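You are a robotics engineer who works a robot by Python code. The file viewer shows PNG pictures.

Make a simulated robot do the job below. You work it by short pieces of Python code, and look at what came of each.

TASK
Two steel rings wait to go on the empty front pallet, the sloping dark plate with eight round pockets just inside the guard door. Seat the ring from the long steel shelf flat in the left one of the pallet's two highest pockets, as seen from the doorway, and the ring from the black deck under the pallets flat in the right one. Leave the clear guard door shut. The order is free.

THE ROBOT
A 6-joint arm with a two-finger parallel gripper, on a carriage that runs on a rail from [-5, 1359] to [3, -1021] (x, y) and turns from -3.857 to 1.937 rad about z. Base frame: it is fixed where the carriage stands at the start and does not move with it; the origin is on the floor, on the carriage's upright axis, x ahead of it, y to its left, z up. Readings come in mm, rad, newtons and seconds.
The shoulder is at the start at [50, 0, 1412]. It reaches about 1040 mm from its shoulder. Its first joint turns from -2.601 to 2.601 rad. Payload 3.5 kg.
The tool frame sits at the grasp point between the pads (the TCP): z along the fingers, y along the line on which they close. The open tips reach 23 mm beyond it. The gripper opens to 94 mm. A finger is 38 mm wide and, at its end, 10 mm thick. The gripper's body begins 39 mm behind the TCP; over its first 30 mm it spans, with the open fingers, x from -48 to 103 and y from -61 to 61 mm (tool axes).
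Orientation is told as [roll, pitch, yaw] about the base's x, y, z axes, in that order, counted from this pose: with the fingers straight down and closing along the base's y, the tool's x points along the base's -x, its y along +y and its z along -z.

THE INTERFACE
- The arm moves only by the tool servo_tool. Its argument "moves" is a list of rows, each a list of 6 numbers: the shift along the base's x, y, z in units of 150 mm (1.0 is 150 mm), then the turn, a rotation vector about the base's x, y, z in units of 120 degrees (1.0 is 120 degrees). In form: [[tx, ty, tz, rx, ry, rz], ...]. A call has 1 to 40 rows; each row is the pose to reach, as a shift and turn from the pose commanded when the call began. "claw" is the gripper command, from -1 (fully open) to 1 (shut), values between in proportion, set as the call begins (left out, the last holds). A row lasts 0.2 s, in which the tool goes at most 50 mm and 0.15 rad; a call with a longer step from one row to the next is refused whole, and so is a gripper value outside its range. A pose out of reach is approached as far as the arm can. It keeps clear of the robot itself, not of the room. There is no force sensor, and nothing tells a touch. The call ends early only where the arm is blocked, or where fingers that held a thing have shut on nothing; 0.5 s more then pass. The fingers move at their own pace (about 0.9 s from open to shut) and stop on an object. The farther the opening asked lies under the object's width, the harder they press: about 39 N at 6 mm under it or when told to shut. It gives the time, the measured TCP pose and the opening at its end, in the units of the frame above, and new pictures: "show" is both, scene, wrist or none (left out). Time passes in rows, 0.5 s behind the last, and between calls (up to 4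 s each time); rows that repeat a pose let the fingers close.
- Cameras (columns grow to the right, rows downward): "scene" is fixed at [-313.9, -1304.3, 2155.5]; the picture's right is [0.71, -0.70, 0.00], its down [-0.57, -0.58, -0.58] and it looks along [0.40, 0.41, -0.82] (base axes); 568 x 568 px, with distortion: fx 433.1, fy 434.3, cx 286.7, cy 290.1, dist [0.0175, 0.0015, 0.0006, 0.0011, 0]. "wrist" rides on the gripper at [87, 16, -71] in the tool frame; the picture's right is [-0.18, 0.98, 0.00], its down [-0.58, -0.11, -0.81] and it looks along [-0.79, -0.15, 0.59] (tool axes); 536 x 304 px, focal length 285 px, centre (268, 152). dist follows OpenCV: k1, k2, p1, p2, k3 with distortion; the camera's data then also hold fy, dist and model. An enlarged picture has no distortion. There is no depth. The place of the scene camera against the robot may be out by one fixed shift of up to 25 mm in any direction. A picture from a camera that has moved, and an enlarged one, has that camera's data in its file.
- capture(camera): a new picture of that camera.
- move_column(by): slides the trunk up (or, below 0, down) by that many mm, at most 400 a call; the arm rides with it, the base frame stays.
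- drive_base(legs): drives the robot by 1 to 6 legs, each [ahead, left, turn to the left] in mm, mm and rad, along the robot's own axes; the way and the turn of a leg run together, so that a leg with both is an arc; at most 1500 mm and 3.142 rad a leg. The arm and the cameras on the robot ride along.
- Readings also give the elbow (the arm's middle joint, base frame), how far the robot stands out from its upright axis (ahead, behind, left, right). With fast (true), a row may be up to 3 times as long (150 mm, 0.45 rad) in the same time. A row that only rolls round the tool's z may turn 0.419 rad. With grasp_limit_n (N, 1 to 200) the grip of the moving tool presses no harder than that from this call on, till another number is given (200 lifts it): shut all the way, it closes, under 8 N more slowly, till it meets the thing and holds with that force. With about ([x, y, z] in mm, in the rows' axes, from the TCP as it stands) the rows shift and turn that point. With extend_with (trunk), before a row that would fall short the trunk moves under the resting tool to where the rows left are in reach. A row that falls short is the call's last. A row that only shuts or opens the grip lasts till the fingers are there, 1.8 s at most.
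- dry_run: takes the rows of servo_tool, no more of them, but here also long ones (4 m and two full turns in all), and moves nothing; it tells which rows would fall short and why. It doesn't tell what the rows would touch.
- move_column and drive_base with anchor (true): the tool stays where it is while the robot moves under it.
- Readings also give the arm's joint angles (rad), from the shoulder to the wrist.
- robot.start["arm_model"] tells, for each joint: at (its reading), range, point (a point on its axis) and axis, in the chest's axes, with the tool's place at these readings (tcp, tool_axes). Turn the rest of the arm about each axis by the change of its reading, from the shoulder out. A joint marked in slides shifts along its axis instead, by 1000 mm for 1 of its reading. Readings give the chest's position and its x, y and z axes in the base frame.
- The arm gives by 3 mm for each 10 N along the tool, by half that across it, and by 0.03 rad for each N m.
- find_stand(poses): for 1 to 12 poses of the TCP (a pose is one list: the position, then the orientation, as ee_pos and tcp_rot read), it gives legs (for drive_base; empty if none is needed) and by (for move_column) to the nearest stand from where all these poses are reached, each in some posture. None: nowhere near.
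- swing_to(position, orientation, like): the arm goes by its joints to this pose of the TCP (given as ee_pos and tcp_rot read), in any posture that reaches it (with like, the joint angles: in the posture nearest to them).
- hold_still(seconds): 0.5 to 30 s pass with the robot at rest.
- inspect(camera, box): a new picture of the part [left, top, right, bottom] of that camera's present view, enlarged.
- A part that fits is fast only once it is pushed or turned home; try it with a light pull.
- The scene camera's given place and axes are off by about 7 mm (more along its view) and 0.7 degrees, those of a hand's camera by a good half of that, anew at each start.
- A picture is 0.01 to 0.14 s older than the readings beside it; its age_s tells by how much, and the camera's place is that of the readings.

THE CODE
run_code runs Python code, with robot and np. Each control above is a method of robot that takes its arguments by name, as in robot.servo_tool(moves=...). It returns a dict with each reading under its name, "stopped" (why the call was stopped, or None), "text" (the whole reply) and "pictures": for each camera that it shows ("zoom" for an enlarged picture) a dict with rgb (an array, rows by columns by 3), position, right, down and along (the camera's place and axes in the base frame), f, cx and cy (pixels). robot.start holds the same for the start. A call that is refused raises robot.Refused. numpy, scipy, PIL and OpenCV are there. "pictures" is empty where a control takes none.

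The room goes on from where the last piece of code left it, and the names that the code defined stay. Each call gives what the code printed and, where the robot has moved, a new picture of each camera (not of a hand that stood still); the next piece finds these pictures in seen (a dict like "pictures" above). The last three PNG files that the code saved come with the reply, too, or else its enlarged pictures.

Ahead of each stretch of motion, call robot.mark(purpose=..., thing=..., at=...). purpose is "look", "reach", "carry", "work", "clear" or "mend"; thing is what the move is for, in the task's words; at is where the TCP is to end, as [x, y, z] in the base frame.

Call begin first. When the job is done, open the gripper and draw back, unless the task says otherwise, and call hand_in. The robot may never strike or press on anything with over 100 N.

Request:
begin()

```text
The code runs in /workdir/runs/start0.
time_s: 0.0
ee_pos: [239.8, -486.2, 1239.5]
tcp_rot: [-0.001, 0.0, -0.001]
finger_gap: 94.1
joint angles: [1.199, 0.0, 0.068, 0.054, 0.0, -1.571, -1.199]
elbow: [200.7, -393.7, 1411.9]
trunk travel left (down, up): [-937.0, 33.0]
robot x, y, heading: [0.3, -2.2, -0.001]
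stands out: [288.0, 287.0, 1570.0, 1231.0]
chest position: [0.7, -0.6, 1411.9]
chest axes: [[1.0, 0.0, 0.0], [0.0, 1.0, 0.0], [0.0, 0.0, 1.0]]
at 0 s; pictures: scene, wrist
```

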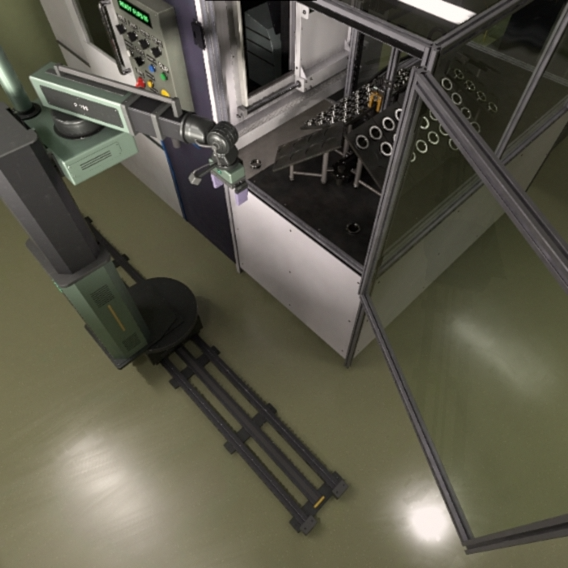

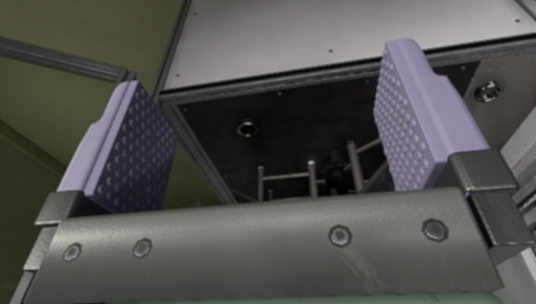

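```python
import json
s=robot.start
for k,v in s.items():
    if k!='pictures': print(k, v)
for c,p in s['pictures'].items():
    print(c,{k:v for k,v in p.items() if k!='rgb'})
r=robot.inspect(camera='scene',box=[220,60,440,280])
print({k:v for k,v in r['pictures']['zoom'].items() if k!='rgb'}, r['pictures']['zoom']['rgb'].shape)
r=robot.inspect(camera='scene',box=[250,100,360,210])
r=robot.inspect(camera='scene',box=[330,200,568,568])
```

```text
stopped None
text time_s: 0.0
ee_pos: [239.8, -486.2, 1239.5]
tcp_rot: [-0.001, 0.0, -0.001]
finger_gap: 94.1
joint angles: [1.199, 0.0, 0.068, 0.054, 0.0, -1.571, -1.199]
elbow: [200.7, -393.7, 1411.9]
trunk travel left (down, up): [-937.0, 33.0]
robot x, y, heading: [0.3, -2.2, -0.001]
stands out: [288.0, 287.0, 1570.0, 1231.0]
chest position: [0.7, -0.6, 1411.9]
chest axes: [[1.0, 0.0, 0.0], [0.0, 1.0, 0.0], [0.0, 0.0, 1.0]]
time_s 0.0
ee_pos [239.8, -486.2, 1239.5]
tcp_rot [-0.001, 0.0, -0.001]
finger_gap 94.1
joint angles [1.199, 0.0, 0.068, 0.054, 0.0, -1.571, -1.199]
elbow [200.7, -393.7, 1411.9]
trunk travel left (down, up) [-937.0, 33.0]
robot x, y, heading [0.3, -2.2, -0.001]
stands out [288.0, 287.0, 1570.0, 1231.0]
chest position [0.7, -0.6, 1411.9]
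chest axes [[1.0, 0.0, 0.0], [0.0, 1.0, 0.0], [0.0, 0.0, 1.0]]
arm_model {'at': [1.19956, 0.0, 0.06877, 0.05393, -0.00017, -1.5708, -1.19956], 'range': [[-2.56563, 2.56563], [0.0, 0.0], [0.0, 0.24435], [0.0, 0.24435], [-2.86234, 2.86234], [-2.00713, 2.00713], [-3.00197, 3.00197]], 'point': [[50.0, 0.0, -110.0], [50.0, 0.0, 0.0], [176.6, -325.1, 0.0], [203.4, -393.9, 0.0], [203.4, -393.9, 0.0], [239.6, -487.1, 0.0], [239.6, -487.1, -65.0]], 'axis': [[0.0, 0.0, -1.0], [0.0, 0.0, 0.0], [0.3628, -0.9319, 0.0], [0.3628, -0.9319, 0.0], [0.3628, -0.9319, 0.0], [-0.9319, -0.3628, 0.0001], [-0.0001, 0.0, -1.0]], 'slides': [False, False, True, True, False, False, False], 'tcp': [239.6, -487.1, -172.0], 'tool_axes': [[-1.0, 0.0, 0.0001], [0.0, 1.0, 0.0], [-0.0001, 0.0, -1.0]]}
scene {'position': array([ -313.9, -1304.3,  2155.5]), 'right': array([ 0.7126, -0.7016,  0.    ]), 'down': array([-0.5737, -0.5827, -0.5757]), 'along': array([ 0.4039,  0.4102, -0.8177]), 'f': 433.1, 'cx': 286.7, 'cy': 290.1, 'fy': 434.3, 'dist': array([0.0175, 0.0015, 0.0006, 0.0011, 0.    ]), 'model': 'radial', 'age_s': 0.11}
wrist {'position': array([ 152.4, -469.9, 1311.4]), 'right': array([ 0.1859,  0.9826, -0.0013]), 'down': array([ 0.582 , -0.109 ,  0.8058]), 'along': array([ 0.7917, -0.1505, -0.5921]), 'f': 284.7, 'cx': 268.0, 'cy': 152.0, 'age_s': 0.107}
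{'position': array([ -313.9, -1304.3,  2155.5]), 'right': array([ 0.7126, -0.7016,  0.    ]), 'down': array([-0.5737, -0.5827, -0.5757]), 'along': array([ 0.4039,  0.4102, -0.8177]), 'f': 1120.7, 'cx': 172.6, 'cy': 592.6, 'age_s': 0.11} (568, 568, 3)
at 0 s; pictures: 002_zoom.png, 003_zoom.png, 004_zoom.png
```

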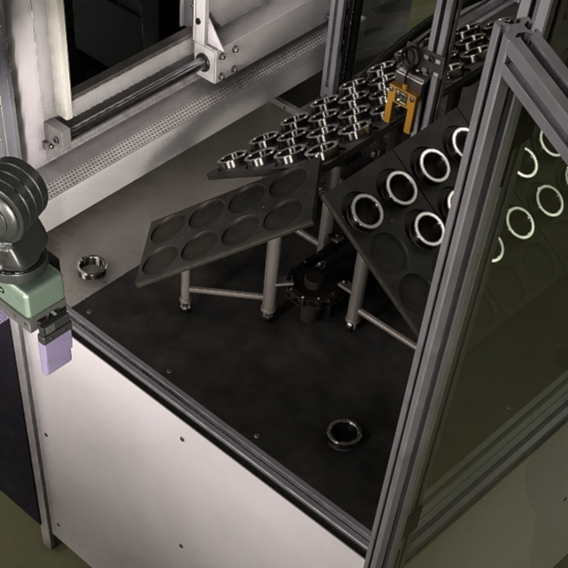

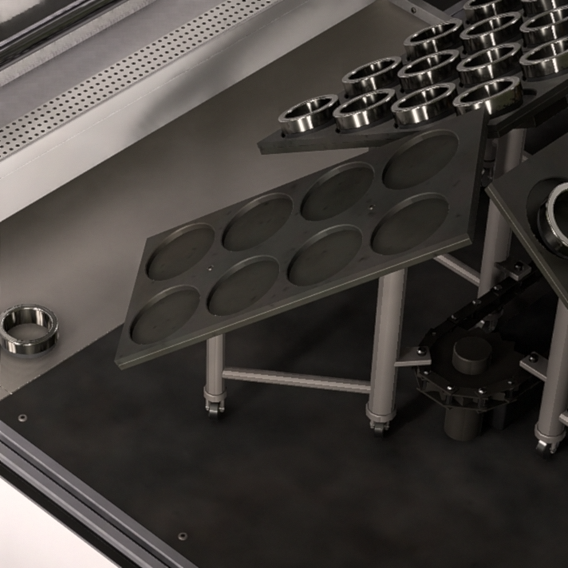

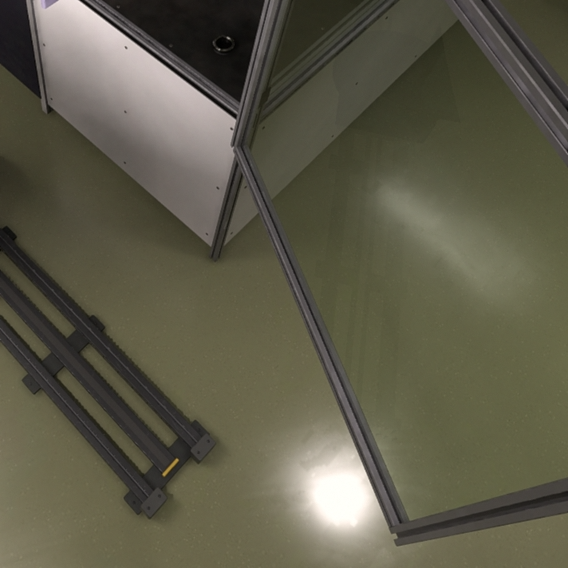

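```python
import cv2
from PIL import Image
from scipy.spatial.transform import Rotation as Rot
np.set_printoptions(precision=2,suppress=True)
def ray(p,u,v):
    fy=p.get('fy',p['f'])
    if 'dist' in p and p['dist'] is not None:
        K=np.array([[p['f'],0,p['cx']],[0,fy,p['cy']],[0,0,1.]])
        x,y=cv2.undistortPoints(np.array([[[u,v]]],float),K,np.array(p['dist']))[0,0]
    else:
        x=(u-p['cx'])/p['f']; y=(v-p['cy'])/fy
    d=np.array(p['right'])*x+np.array(p['down'])*y+np.array(p['along'])
    return np.array(p['position'],float), d/np.linalg.norm(d)
def onplane(p,u,v,z=None,n=None,p0=None):
    o,d=ray(p,u,v)
    if z is not None: n=np.array([0,0,1.]);p0=np.array([0,0,z])
    n=np.array(n,float);p0=np.array(p0,float)
    return o+d*((p0-o)@n)/(d@n)
def proj(p,X):
    X=np.atleast_2d(np.array(X,float))-p['position']
    x=X@p['right']/(X@p['along']); y=X@p['down']/(X@p['along'])
    if 'dist' in p and p['dist'] is not None:
        k1,k2,p1,p2,k3=p['dist']; r2=x*x+y*y; k=1+k1*r2+k2*r2**2+k3*r2**3
        x,y=x*k+2*p1*x*y+p2*(r2+2*x*x), y*k+p1*(r2+2*y*y)+2*p2*x*y
    return np.c_[p['cx']+p['f']*x, p['cy']+p.get('fy',p['f'])*y]
def tri(*obs):
    A=np.zeros((3,3));b=np.zeros(3);R=[]
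    for p,u,v in obs:
        o,d=ray(p,u,v);M=np.eye(3)-np.outer(d,d);A+=M;b+=M@o;R.append((o,M))
    X=np.linalg.solve(A,b)
    return X,[round(float(np.linalg.norm(M@(X-o))),1) for o,M in R]
def zoom(cam,box):
    return robot.inspect(camera=cam,box=box)['pictures']['zoom']
def save(p,name,k=1):
    im=p['rgb'] if isinstance(p,dict) else p
    im=Image.fromarray(np.asarray(im).astype(np.uint8))
    if k!=1: im=im.resize((int(im.width*k),int(im.height*k)),Image.LANCZOS)
    im.save(name)
S0=s['pictures']['scene'];W0=s['pictures']['wrist']
ZS_all=zoom('scene',[0,0,568,568])
ZW1=zoom('wrist',[140,60,408,212])
ZW2=zoom('wrist',[402,20,536,150])
save(ZS_all,'a.png',2);save(ZW1,'b.png',2);save(ZW2,'c.png',2)
print(ZW1['rgb'].shape,ZW2['rgb'].shape)
```

```text
(304, 536, 3) (304, 536, 3)
at 0 s; pictures: a.png, b.png, c.png
```

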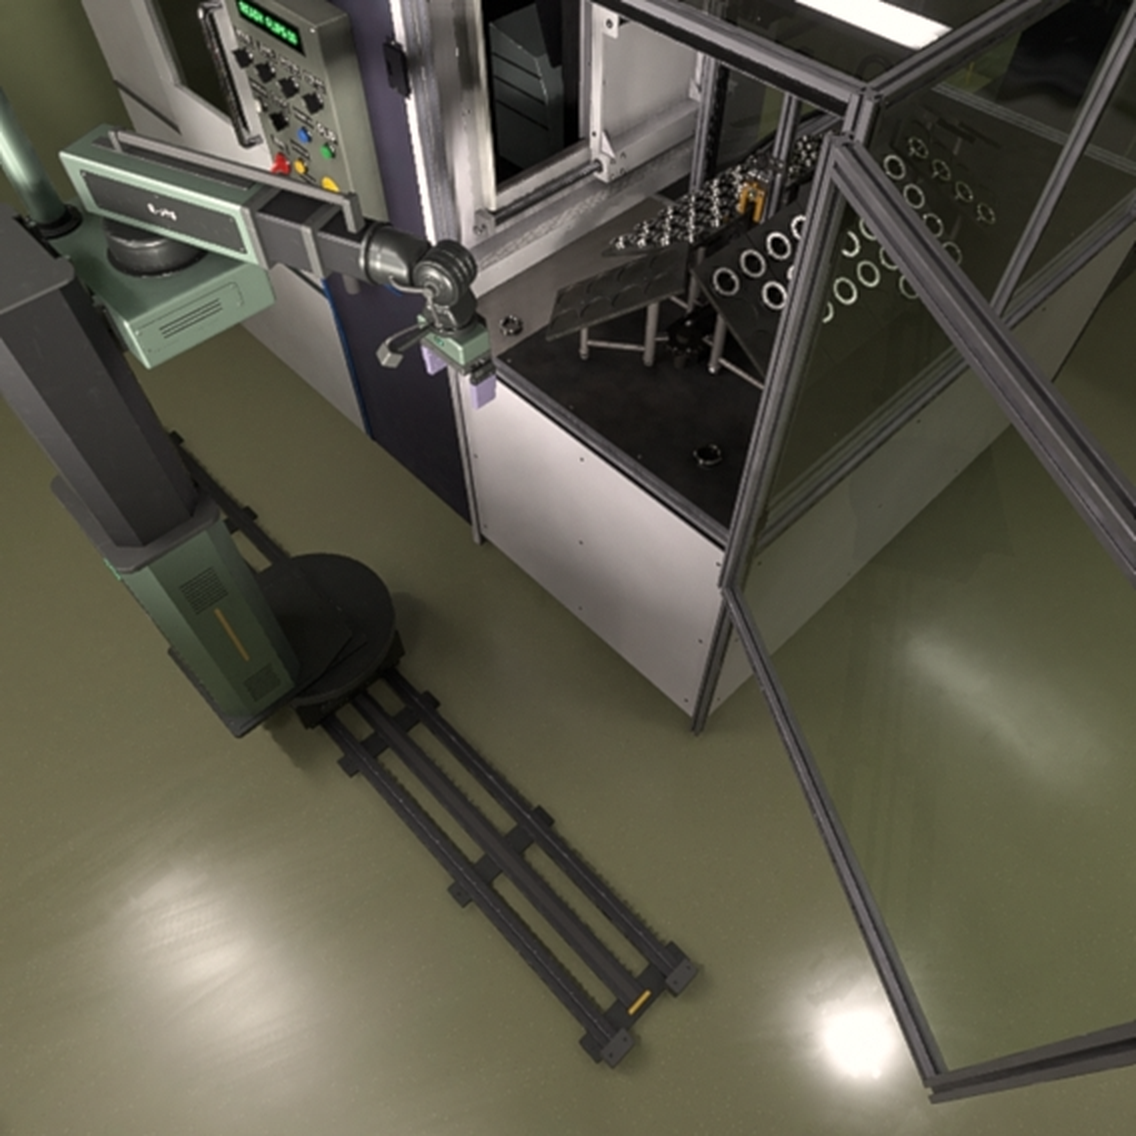

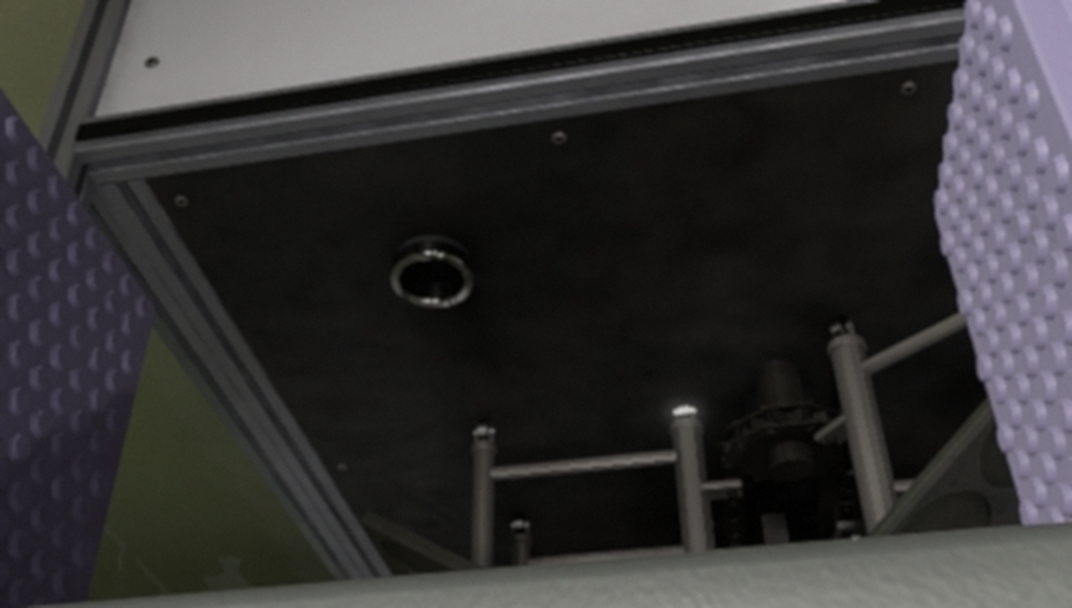

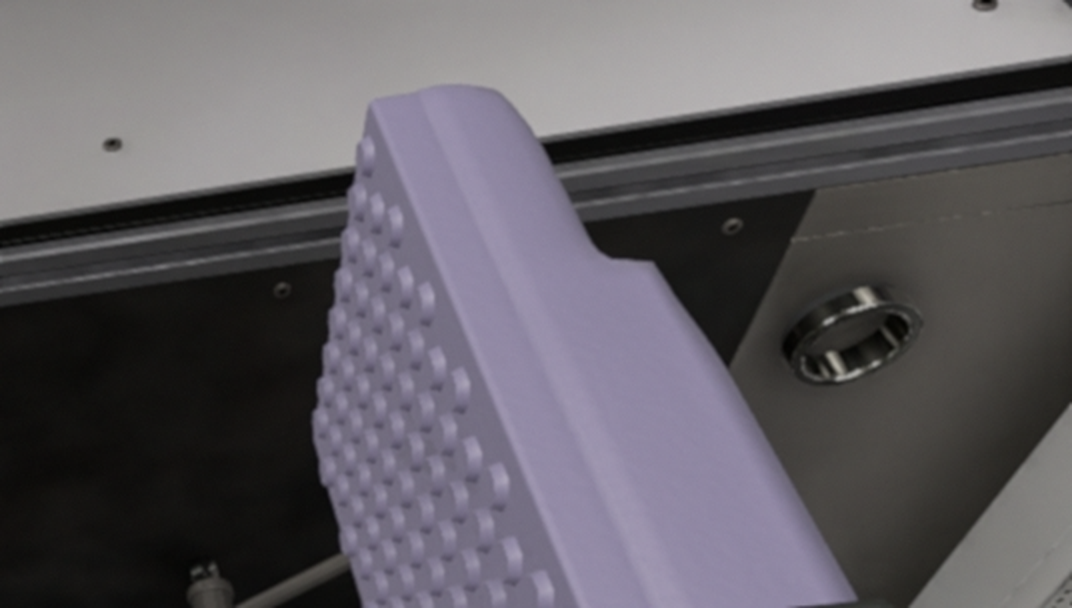

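```python
def enh(p,g=0.6):
    return (255*(np.asarray(p['rgb'])/255.)**g).astype(np.uint8)
ZA=zoom('scene',[225,130,320,225])
ZB=zoom('scene',[300,190,395,285])
ZC=zoom('scene',[262,105,357,200])
save(enh(ZA),'a.png',2);save(enh(ZB),'b.png',2);save(enh(ZC),'c.png',2)
```

```text
at 0 s; pictures: a.png, b.png, c.png
```

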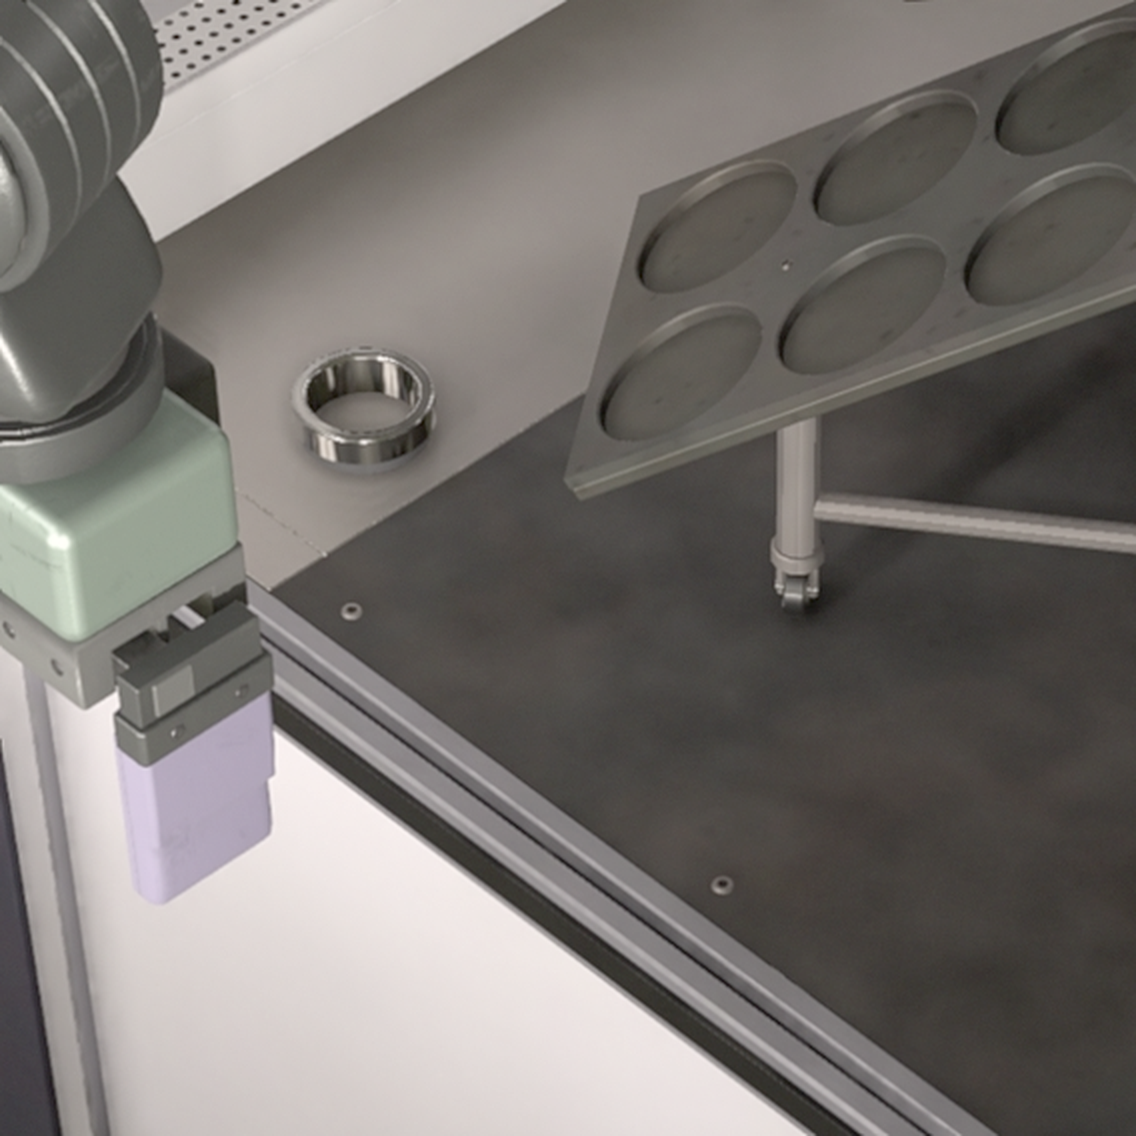

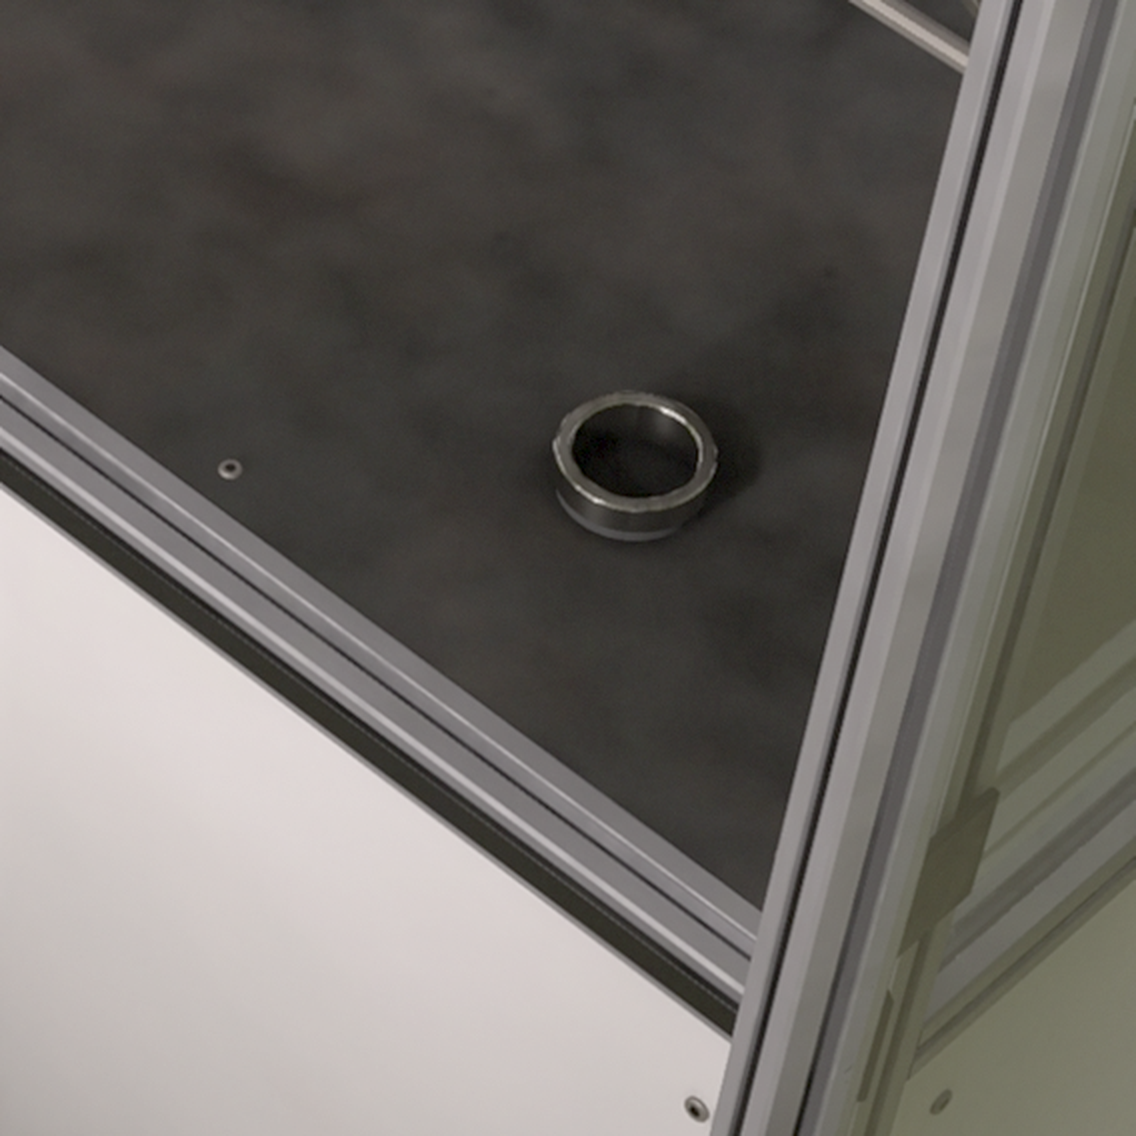

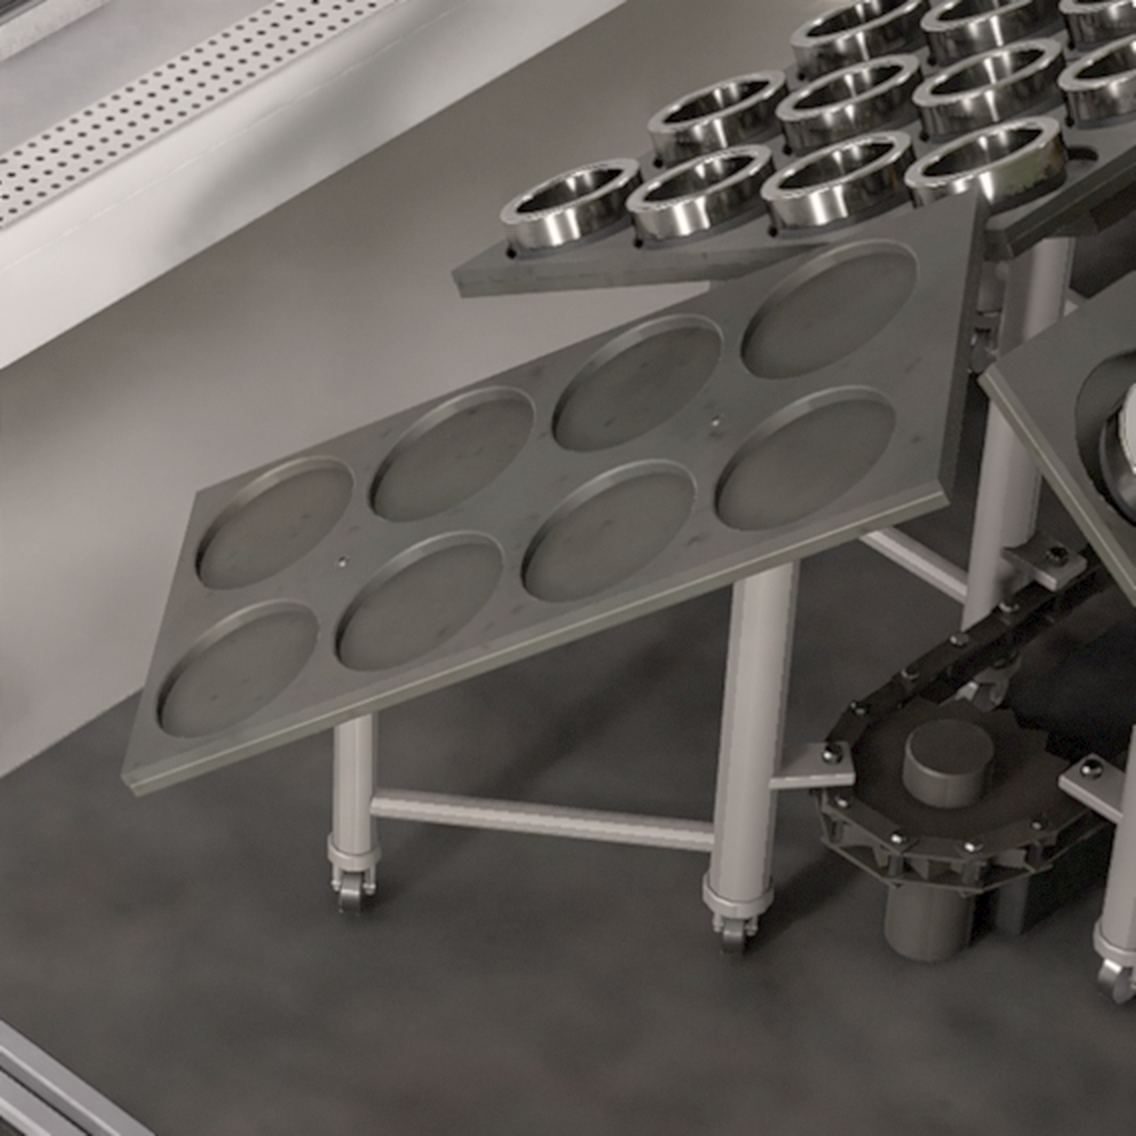

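```python
h=lambda p,u,v:(p,u/2,v/2)
pts={
 'screw1':(h(ZA,351,611),h(ZW2,732,226)),
 'screw2':(h(ZA,722,884),h(ZW2,281,290)),
 'screw2b':(h(ZA,722,884),h(ZW1,909,88)),
 'screw3':(h(ZB,230,468),h(ZW1,559,138)),
 'ringS':(h(ZA,364,394),h(ZW2,853,342)),
 'ringD':(h(ZB,635,450),h(ZW1,432,279)),
 'pscrew':(h(ZB,696,1108),h(ZW1,152,62)),
 'shelfcorner':(h(ZA,326,554),h(ZW2,792,240)),
 'wheel':(h(ZC,733,935),h(ZW1,842,325)),
 'hubtop':(h(ZC,950,748),h(ZW1,793,467)),
}
for k,o in pts.items(): print(k,*tri(*o))
# floor points
for n,(u,v) in {'postR':(697,733),'postL':(478,545),'railend1':(690,985),'railend2':(612,1060)}.items():
    print(n,onplane(ZS_all,u/2,v/2,z=0))
print(proj(ZA,[[239.8,-486.2-47-5,1239.5-23],[239.8-19,-486.2-47-10,1239.5-23],[239.8+19,-486.2-47-10,1239.5-23]])*2)
```

```text
screw1 [668.71 -86.85 775.92] [27.6, 27.6]
screw2 [ 632.58 -322.42  818.34] [27.2, 27.2]
screw2b [ 633.94 -321.15  816.76] [27.1, 27.1]
screw3 [ 627.76 -524.15  822.6 ] [25.6, 25.6]
ringS [803.9   46.5  731.24] [25.7, 25.7]
ringD [ 726.74 -623.72  831.68] [25.8, 25.8]
pscrew [ 585.69 -778.84  744.14] [23.4, 23.4]
shelfcorner [702.13 -36.47 754.09] [27.3, 27.3]
wheel [ 865.84 -341.16  801.55] [26.2, 26.2]
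hubtop [ 932.05 -385.88  878.74] [25.6, 25.6]
postR [ 629.62 -815.4     0.  ]
postL [627.05  77.87   0.  ]
railend1 [  144.99 -1213.07     0.  ]
railend2 [  -89.53 -1193.07     0.  ]
[[ 171.2  1022.24]
 [ 126.85 1070.8 ]
 [ 240.97  994.5 ]]
at 0 s; pictures: none, as the robot has not moved
```

```python
from scipy.optimize import least_squares
def segs(p,minlen=60):
    g=cv2.cvtColor(enh(p,0.7),cv2.COLOR_RGB2GRAY)
    L=cv2.createLineSegmentDetector(cv2.LSD_REFINE_ADV).detect(g)[0]
    out=[]
    if L is None: return out
    for x1,y1,x2,y2 in L.reshape(-1,4):
        l=np.hypot(x2-x1,y2-y1)
        if l<minlen: continue
        a=ray(p,x1+.5,y1+.5)[1];b=ray(p,x2+.5,y2+.5)[1]
        n=np.cross(a,b);n/=np.linalg.norm(n)
        out.append((n,l,(a+b)/np.linalg.norm(a+b)))
    return out
tiles=[]
for i in range(3):
    for j in range(3):
        tiles.append(zoom('scene',[i*184,j*184,i*184+200,j*184+200]))
SG=sum([segs(t,70) for t in tiles],[])
def manh(SG,yaw=0.00336,init=np.zeros(3)):
    ax=Rot.from_rotvec([0,0,yaw]).as_matrix().T
    N=np.array([g[0] for g in SG]);Ls=np.array([g[1] for g in SG]);M=np.array([g[2] for g in SG])
    w=init.copy()
    for thr in (0.03,0.015,0.008,0.005,0.004):
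        Rm=Rot.from_rotvec(w)
        sn=np.sqrt(1-(Rm.apply(M)@ax.T)**2)
        E=Rm.apply(N)@ax.T/sn
        k=np.abs(E).argmin(1);e=E[np.arange(len(E)),k];ok=np.abs(e)<thr
        f=lambda w:((Rot.from_rotvec(w).apply(N[ok])*ax[k[ok]]).sum(1)/sn[np.arange(len(E)),k][ok])*Ls[ok]
        r=least_squares(f,w,loss='soft_l1',f_scale=0.2);w=r.x
        cov=np.linalg.inv(r.jac.T@r.jac)*np.mean(r.fun**2)
    print(np.degrees(w),np.degrees(np.sqrt(np.diag(cov)))*10,[(k[ok]==i).sum() for i in range(3)],len(SG),np.std(r.fun))
    return w
wS=manh(SG)
wt=[zoom('wrist',b) for b in ([0,0,268,152],[134,0,402,152],[268,0,536,152],[134,76,402,228],[268,100,536,252])]
wW=manh(sum([segs(t,50) for t in wt],[]))
save(enh(tiles[1]),'a.png',2);save(enh(tiles[4]),'b.png',2);save(enh(tiles[5]),'c.png',2)
```

```text
[-0.58  0.58  0.67] [0.08 0.1  0.08] [np.int64(56), np.int64(85), np.int64(97)] 333 0.23416947208829844
[-0.01 -0.3   0.12] [0.19 0.22 0.17] [np.int64(18), np.int64(49), np.int64(23)] 127 0.20392451510302445
at 0 s; pictures: a.png, b.png, c.png
```

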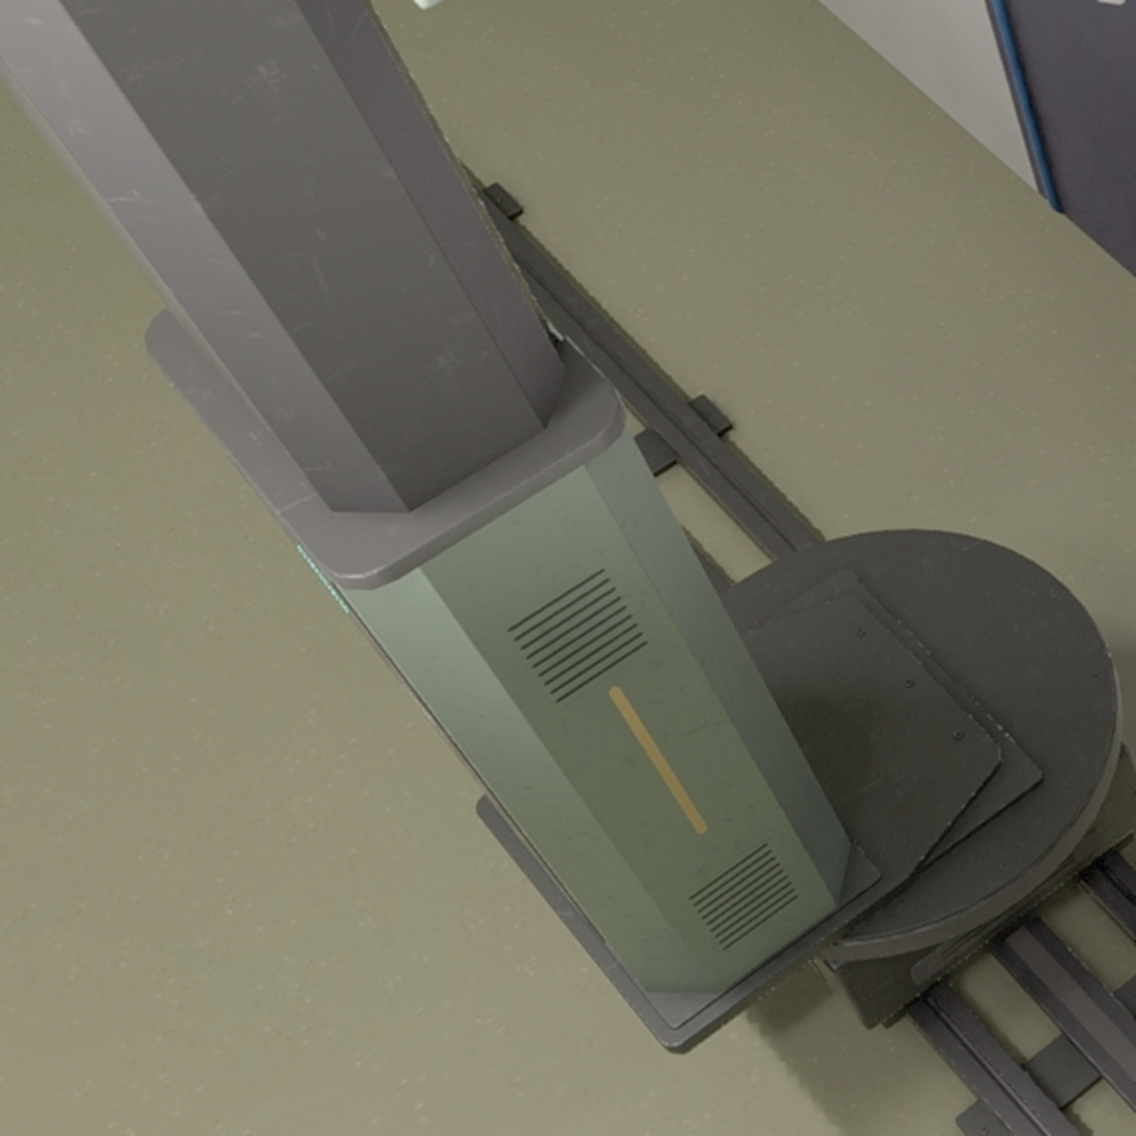

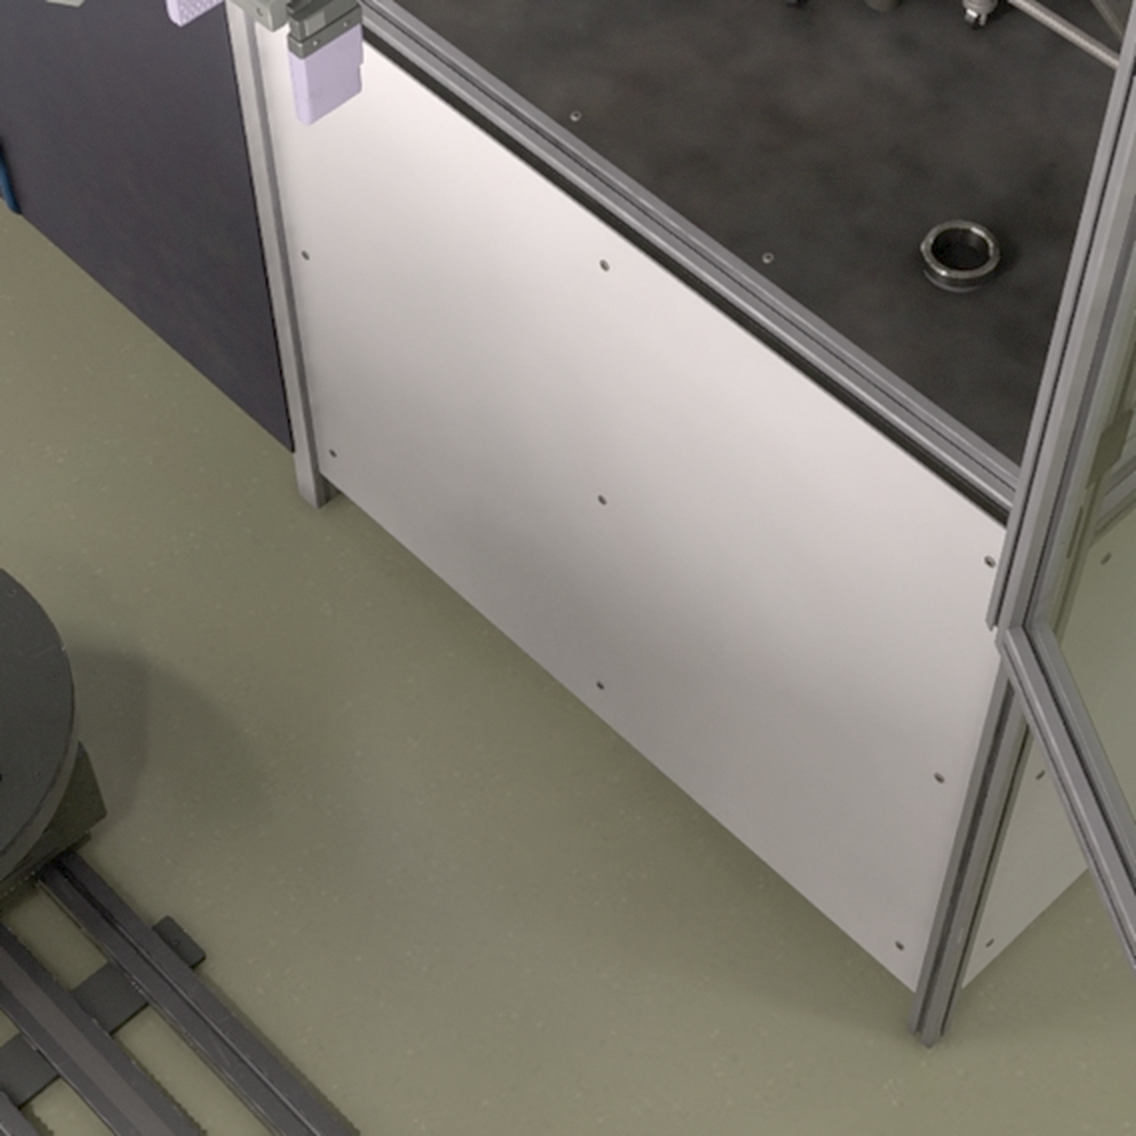

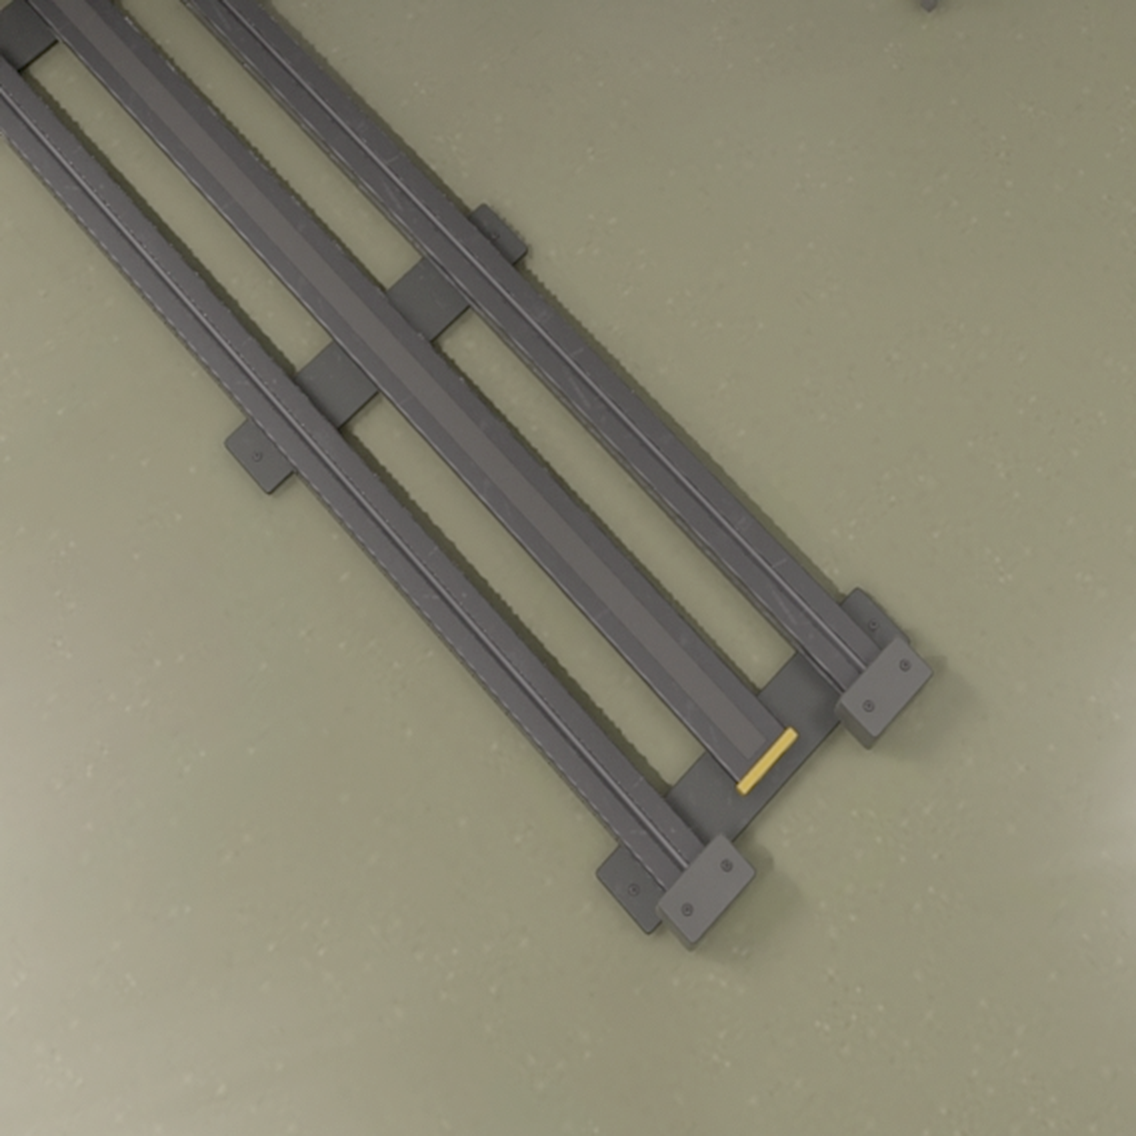

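```python
ZG=zoom('scene',[175,115,270,210])
WL=zoom('wrist',[0,70,268,304]);WR=zoom('wrist',[268,30,536,270])
save(enh(ZG,0.8),'a.png',2);save(enh(WL,0.7),'b.png',2);save(enh(WR,0.8),'c.png',2)
for p in (W0,ZW1,ZW2,WL,WR): print(p['position'],p['right']*100,p['down']*100,p['f'],p['cx'],p['cy'])
```

```text
[ 152.4 -469.9 1311.4] [18.59 98.26 -0.13] [ 58.2  -10.9   80.58] 284.7 268.0 152.0
[ 152.4 -469.9 1311.4] [18.59 98.26 -0.13] [ 58.2  -10.9   80.58] 569.3 256.0 184.0
[ 152.4 -469.9 1311.4] [18.59 98.26 -0.13] [ 58.2  -10.9   80.58] 665.7 -90.7 308.7
[ 152.4 -469.9 1311.4] [18.59 98.26 -0.13] [ 58.2  -10.9   80.58] 369.8 348.2 106.5
[ 152.4 -469.9 1311.4] [18.59 98.26 -0.13] [ 58.2  -10.9   80.58] 360.6 196.5 154.5
at 0 s; pictures: a.png, b.png, c.png
```

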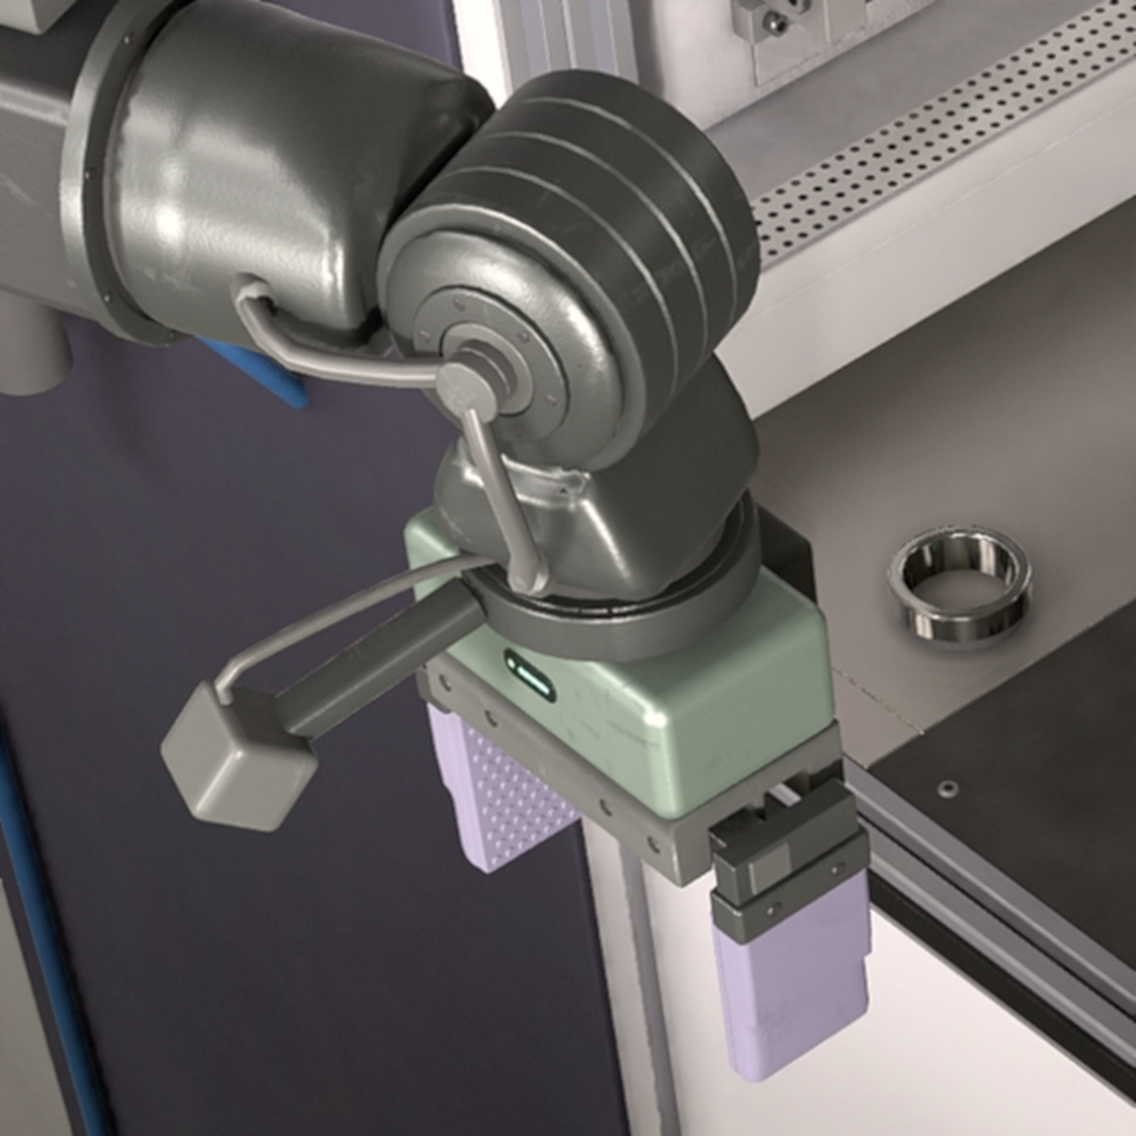

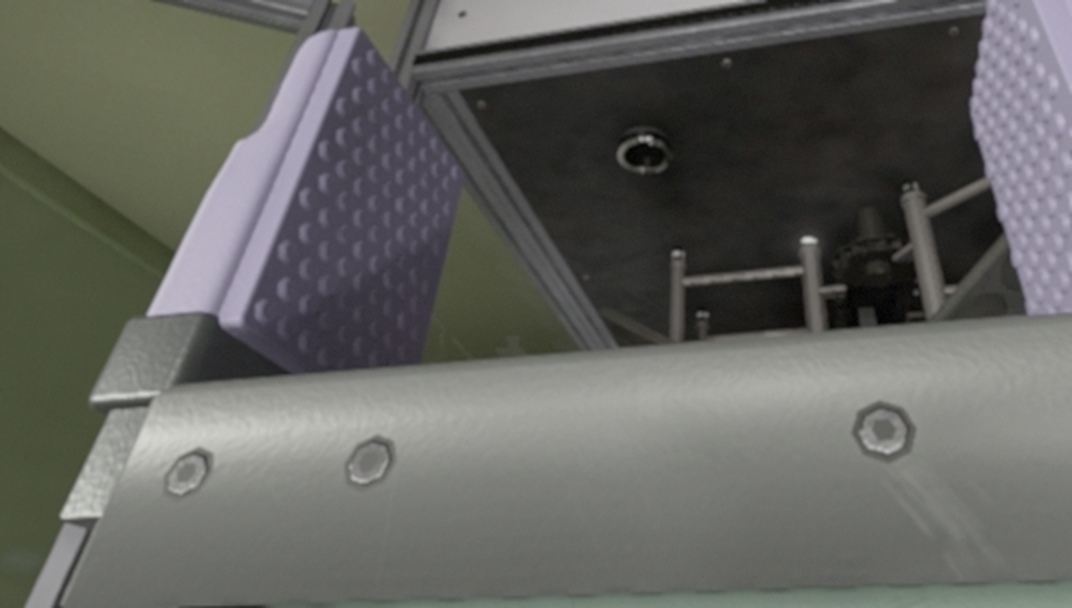

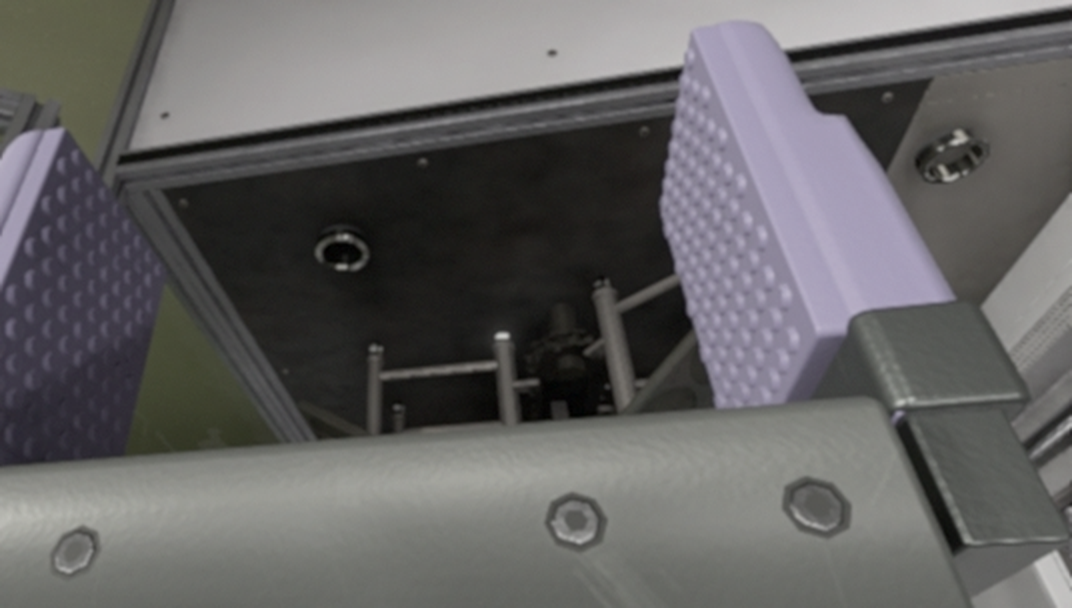

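```python
R0=np.diag([-1.,1,-1])
def Rtool(rpy): return Rot.from_euler('xyz',rpy).as_matrix()@R0
def rpy_of(R): return Rot.from_matrix(R@R0.T).as_euler('xyz')
def camR(p): return np.c_[p['right'],p['down'],p['along']]
Rt0=Rtool(s['tcp_rot'])
Rct=Rt0.T@camR(W0); pct=Rt0.T@(W0['position']-np.array(s['ee_pos']))
print(Rct,pct)
def is_scene(p): return np.linalg.norm(np.array(p['position'])-S0['position'])<1
def tool_of(p):
    Rt=camR(p)@Rct.T
    return Rt,np.array(p['position'])-Rt@pct
CAL=np.r_[np.zeros(3),wS,np.zeros(3),Rt0.T@wW]
def cor(p,c=None):
    c=CAL if c is None else c
    q=dict(p)
    if is_scene(p):
        R=Rot.from_rotvec(c[3:6]).as_matrix(); q['position']=p['position']+c[:3]
    else:
        Rt,_=tool_of(p); R=Rot.from_rotvec(Rt@c[9:12]).as_matrix(); q['position']=p['position']+Rt@c[6:9]
    for k in('right','down','along'): q[k]=R@p[k]
    return q
T0=lambda X:np.array(s['ee_pos'])+Rt0@np.array(X,float)
P={
 'screw1':(h(ZA,351,611),h(ZW2,732,226)),
 'screw2':(h(ZA,722,884),h(ZW2,281,290),h(ZW1,909,88)),
 'screw3':(h(ZB,230,468),h(ZW1,559,138)),
 'ringS':(h(ZA,364,394),h(ZW2,853,342)),
 'ringD':(h(ZB,635,450),h(ZW1,432,279)),
 'pscrew':(h(ZB,696,1108),h(ZW1,152,62)),
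 'pscrew2':(h(tiles[4],604,265),h(ZW2,112,144)),
 'shelfcorner':(h(ZA,326,554),h(ZW2,792,240)),
}
def res(x):
    c=x[:12];xs,zs,a,b,fy,fx=x[12:18];X=x[18:].reshape(-1,3);r=[]
    def ob(o,Y,sg=1.): r.extend((proj(cor(o[0],c),Y)[0]-o[1:])/sg)
    for Y,os in zip(X,P.values()):
        for o in os: ob(o,Y)
    for y,o1,o2 in ((a,h(ZG,445,682),h(WR,817,506)),(b,h(ZG,491,717),h(WR,576,521)),(-b,h(ZG,605,806),h(WL,370,461)),(-a,h(ZG,654,844),h(WL,188,472))):
        ob(o1,T0([xs,y,zs]),1.5);ob(o2,T0([xs,y,zs]))
    ob(h(ZW2,371,103),T0([fx,fy,23]),2);ob(h(ZG,490,873),T0([fx,fy,23]),2)
    ob(h(WL,357,28),T0([fx,-fy,23]),1.5);ob(h(WL,463,172),T0([-fx,-fy,23]),2)
    r.append((fy-47.5)/0.7);r.append((fx-19)/0.7)
    for u1,u2 in (((257,456),(494,236)),((633,889),(873,625))):
        q=cor(tiles[5],c);m=(onplane(q,u1[0]/2,u1[1]/2,z=12)+onplane(q,u2[0]/2,u2[1]/2,z=12))/2
        r.append((m[0]-(-0.43-0.00336*m[1]))/1.5)
    r.extend(c[:3]/18);r.extend((c[3:6]-wS)/0.0005);r.extend(c[6:9]/3);r.extend((c[9:12]-Rt0.T@wW)/0.0015)
    return np.array(r)
x0=np.r_[CAL,25,-45,40,20,47.5,19,np.concatenate([tri(*o)[0] for o in P.values()])]
r=least_squares(res,x0,x_scale='jac');sd=np.sqrt(np.diag(np.linalg.inv(r.jac.T@r.jac)))
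CAL=r.x[:12].copy()
print(CAL[:3],sd[:3],np.degrees(CAL[3:6]),CAL[6:9],sd[6:9],np.degrees(CAL[9:]),r.x[12:18]);print(r.fun)
for k,X,e in zip(P,r.x[18:].reshape(-1,3),sd[18:].reshape(-1,3)): print(k,X,e)
for n,(u,v) in {'postR':(928,1048),'postL':(319,508)}.items():
    print(n,onplane(cor(tiles[4]),u/2,v/2,z=0))
```

```text
[[-0.18 -0.58 -0.79]
 [ 0.98 -0.11 -0.15]
 [ 0.   -0.81  0.59]] [ 87.42  16.14 -71.92]
[ -1.4   -2.15 -25.78] [1.8  3.   2.88] [-0.58  0.58  0.66] [-3.04  1.41  3.43] [0.88 0.23 0.97] [ 0.03 -0.35 -0.17] [ 26.57 -48.46  39.43  21.62  48.21  18.61]
[ 0.   -0.18 -0.12 -0.19 -0.04  0.14  0.43  0.1  -0.41  0.09 -0.    0.
  0.    0.01  0.11  0.36  0.33  0.34 -0.05  0.17  0.14  0.33 -0.    0.
  0.    0.   -0.09  0.17  0.04  0.12 -0.01 -0.19 -0.14 -0.19  0.01 -0.22
 -0.24 -0.46  0.08  0.1   0.09 -0.42  0.23  0.12  0.19  0.38 -0.07 -0.06
 -0.25  0.61 -0.15 -0.34 -0.41 -0.3   0.86 -0.14 -0.08  0.67  1.01 -0.56
 -0.37  0.12 -0.08 -0.12 -1.43 -0.08  0.11 -0.07 -1.01  0.47  1.14  0.3
 -0.59 -0.52]
screw1 [ 620.04 -123.96  797.21] [4.4  4.35 5.39]
screw2 [ 618.98 -326.52  799.89] [2.94 1.72 3.34]
screw3 [ 619.46 -526.89  800.61] [2.71 1.2  3.03]
ringS [694.65 -48.52 810.89] [5.08 5.15 5.59]
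ringD [ 712.87 -626.43  817.08] [3.01 1.21 2.91]
pscrew [ 582.34 -784.05  718.52] [2.41 1.38 3.07]
pscrew2 [ 581.06 -396.91  717.57] [3.41 1.59 4.6 ]
shelfcorner [635.22 -92.31 795.7 ] [4.76 4.88 5.76]
postR [ 575.45 -843.41    0.  ]
postL [573.01  27.5    0.  ]
at 0 s; pictures: none, as the robot has not moved
```

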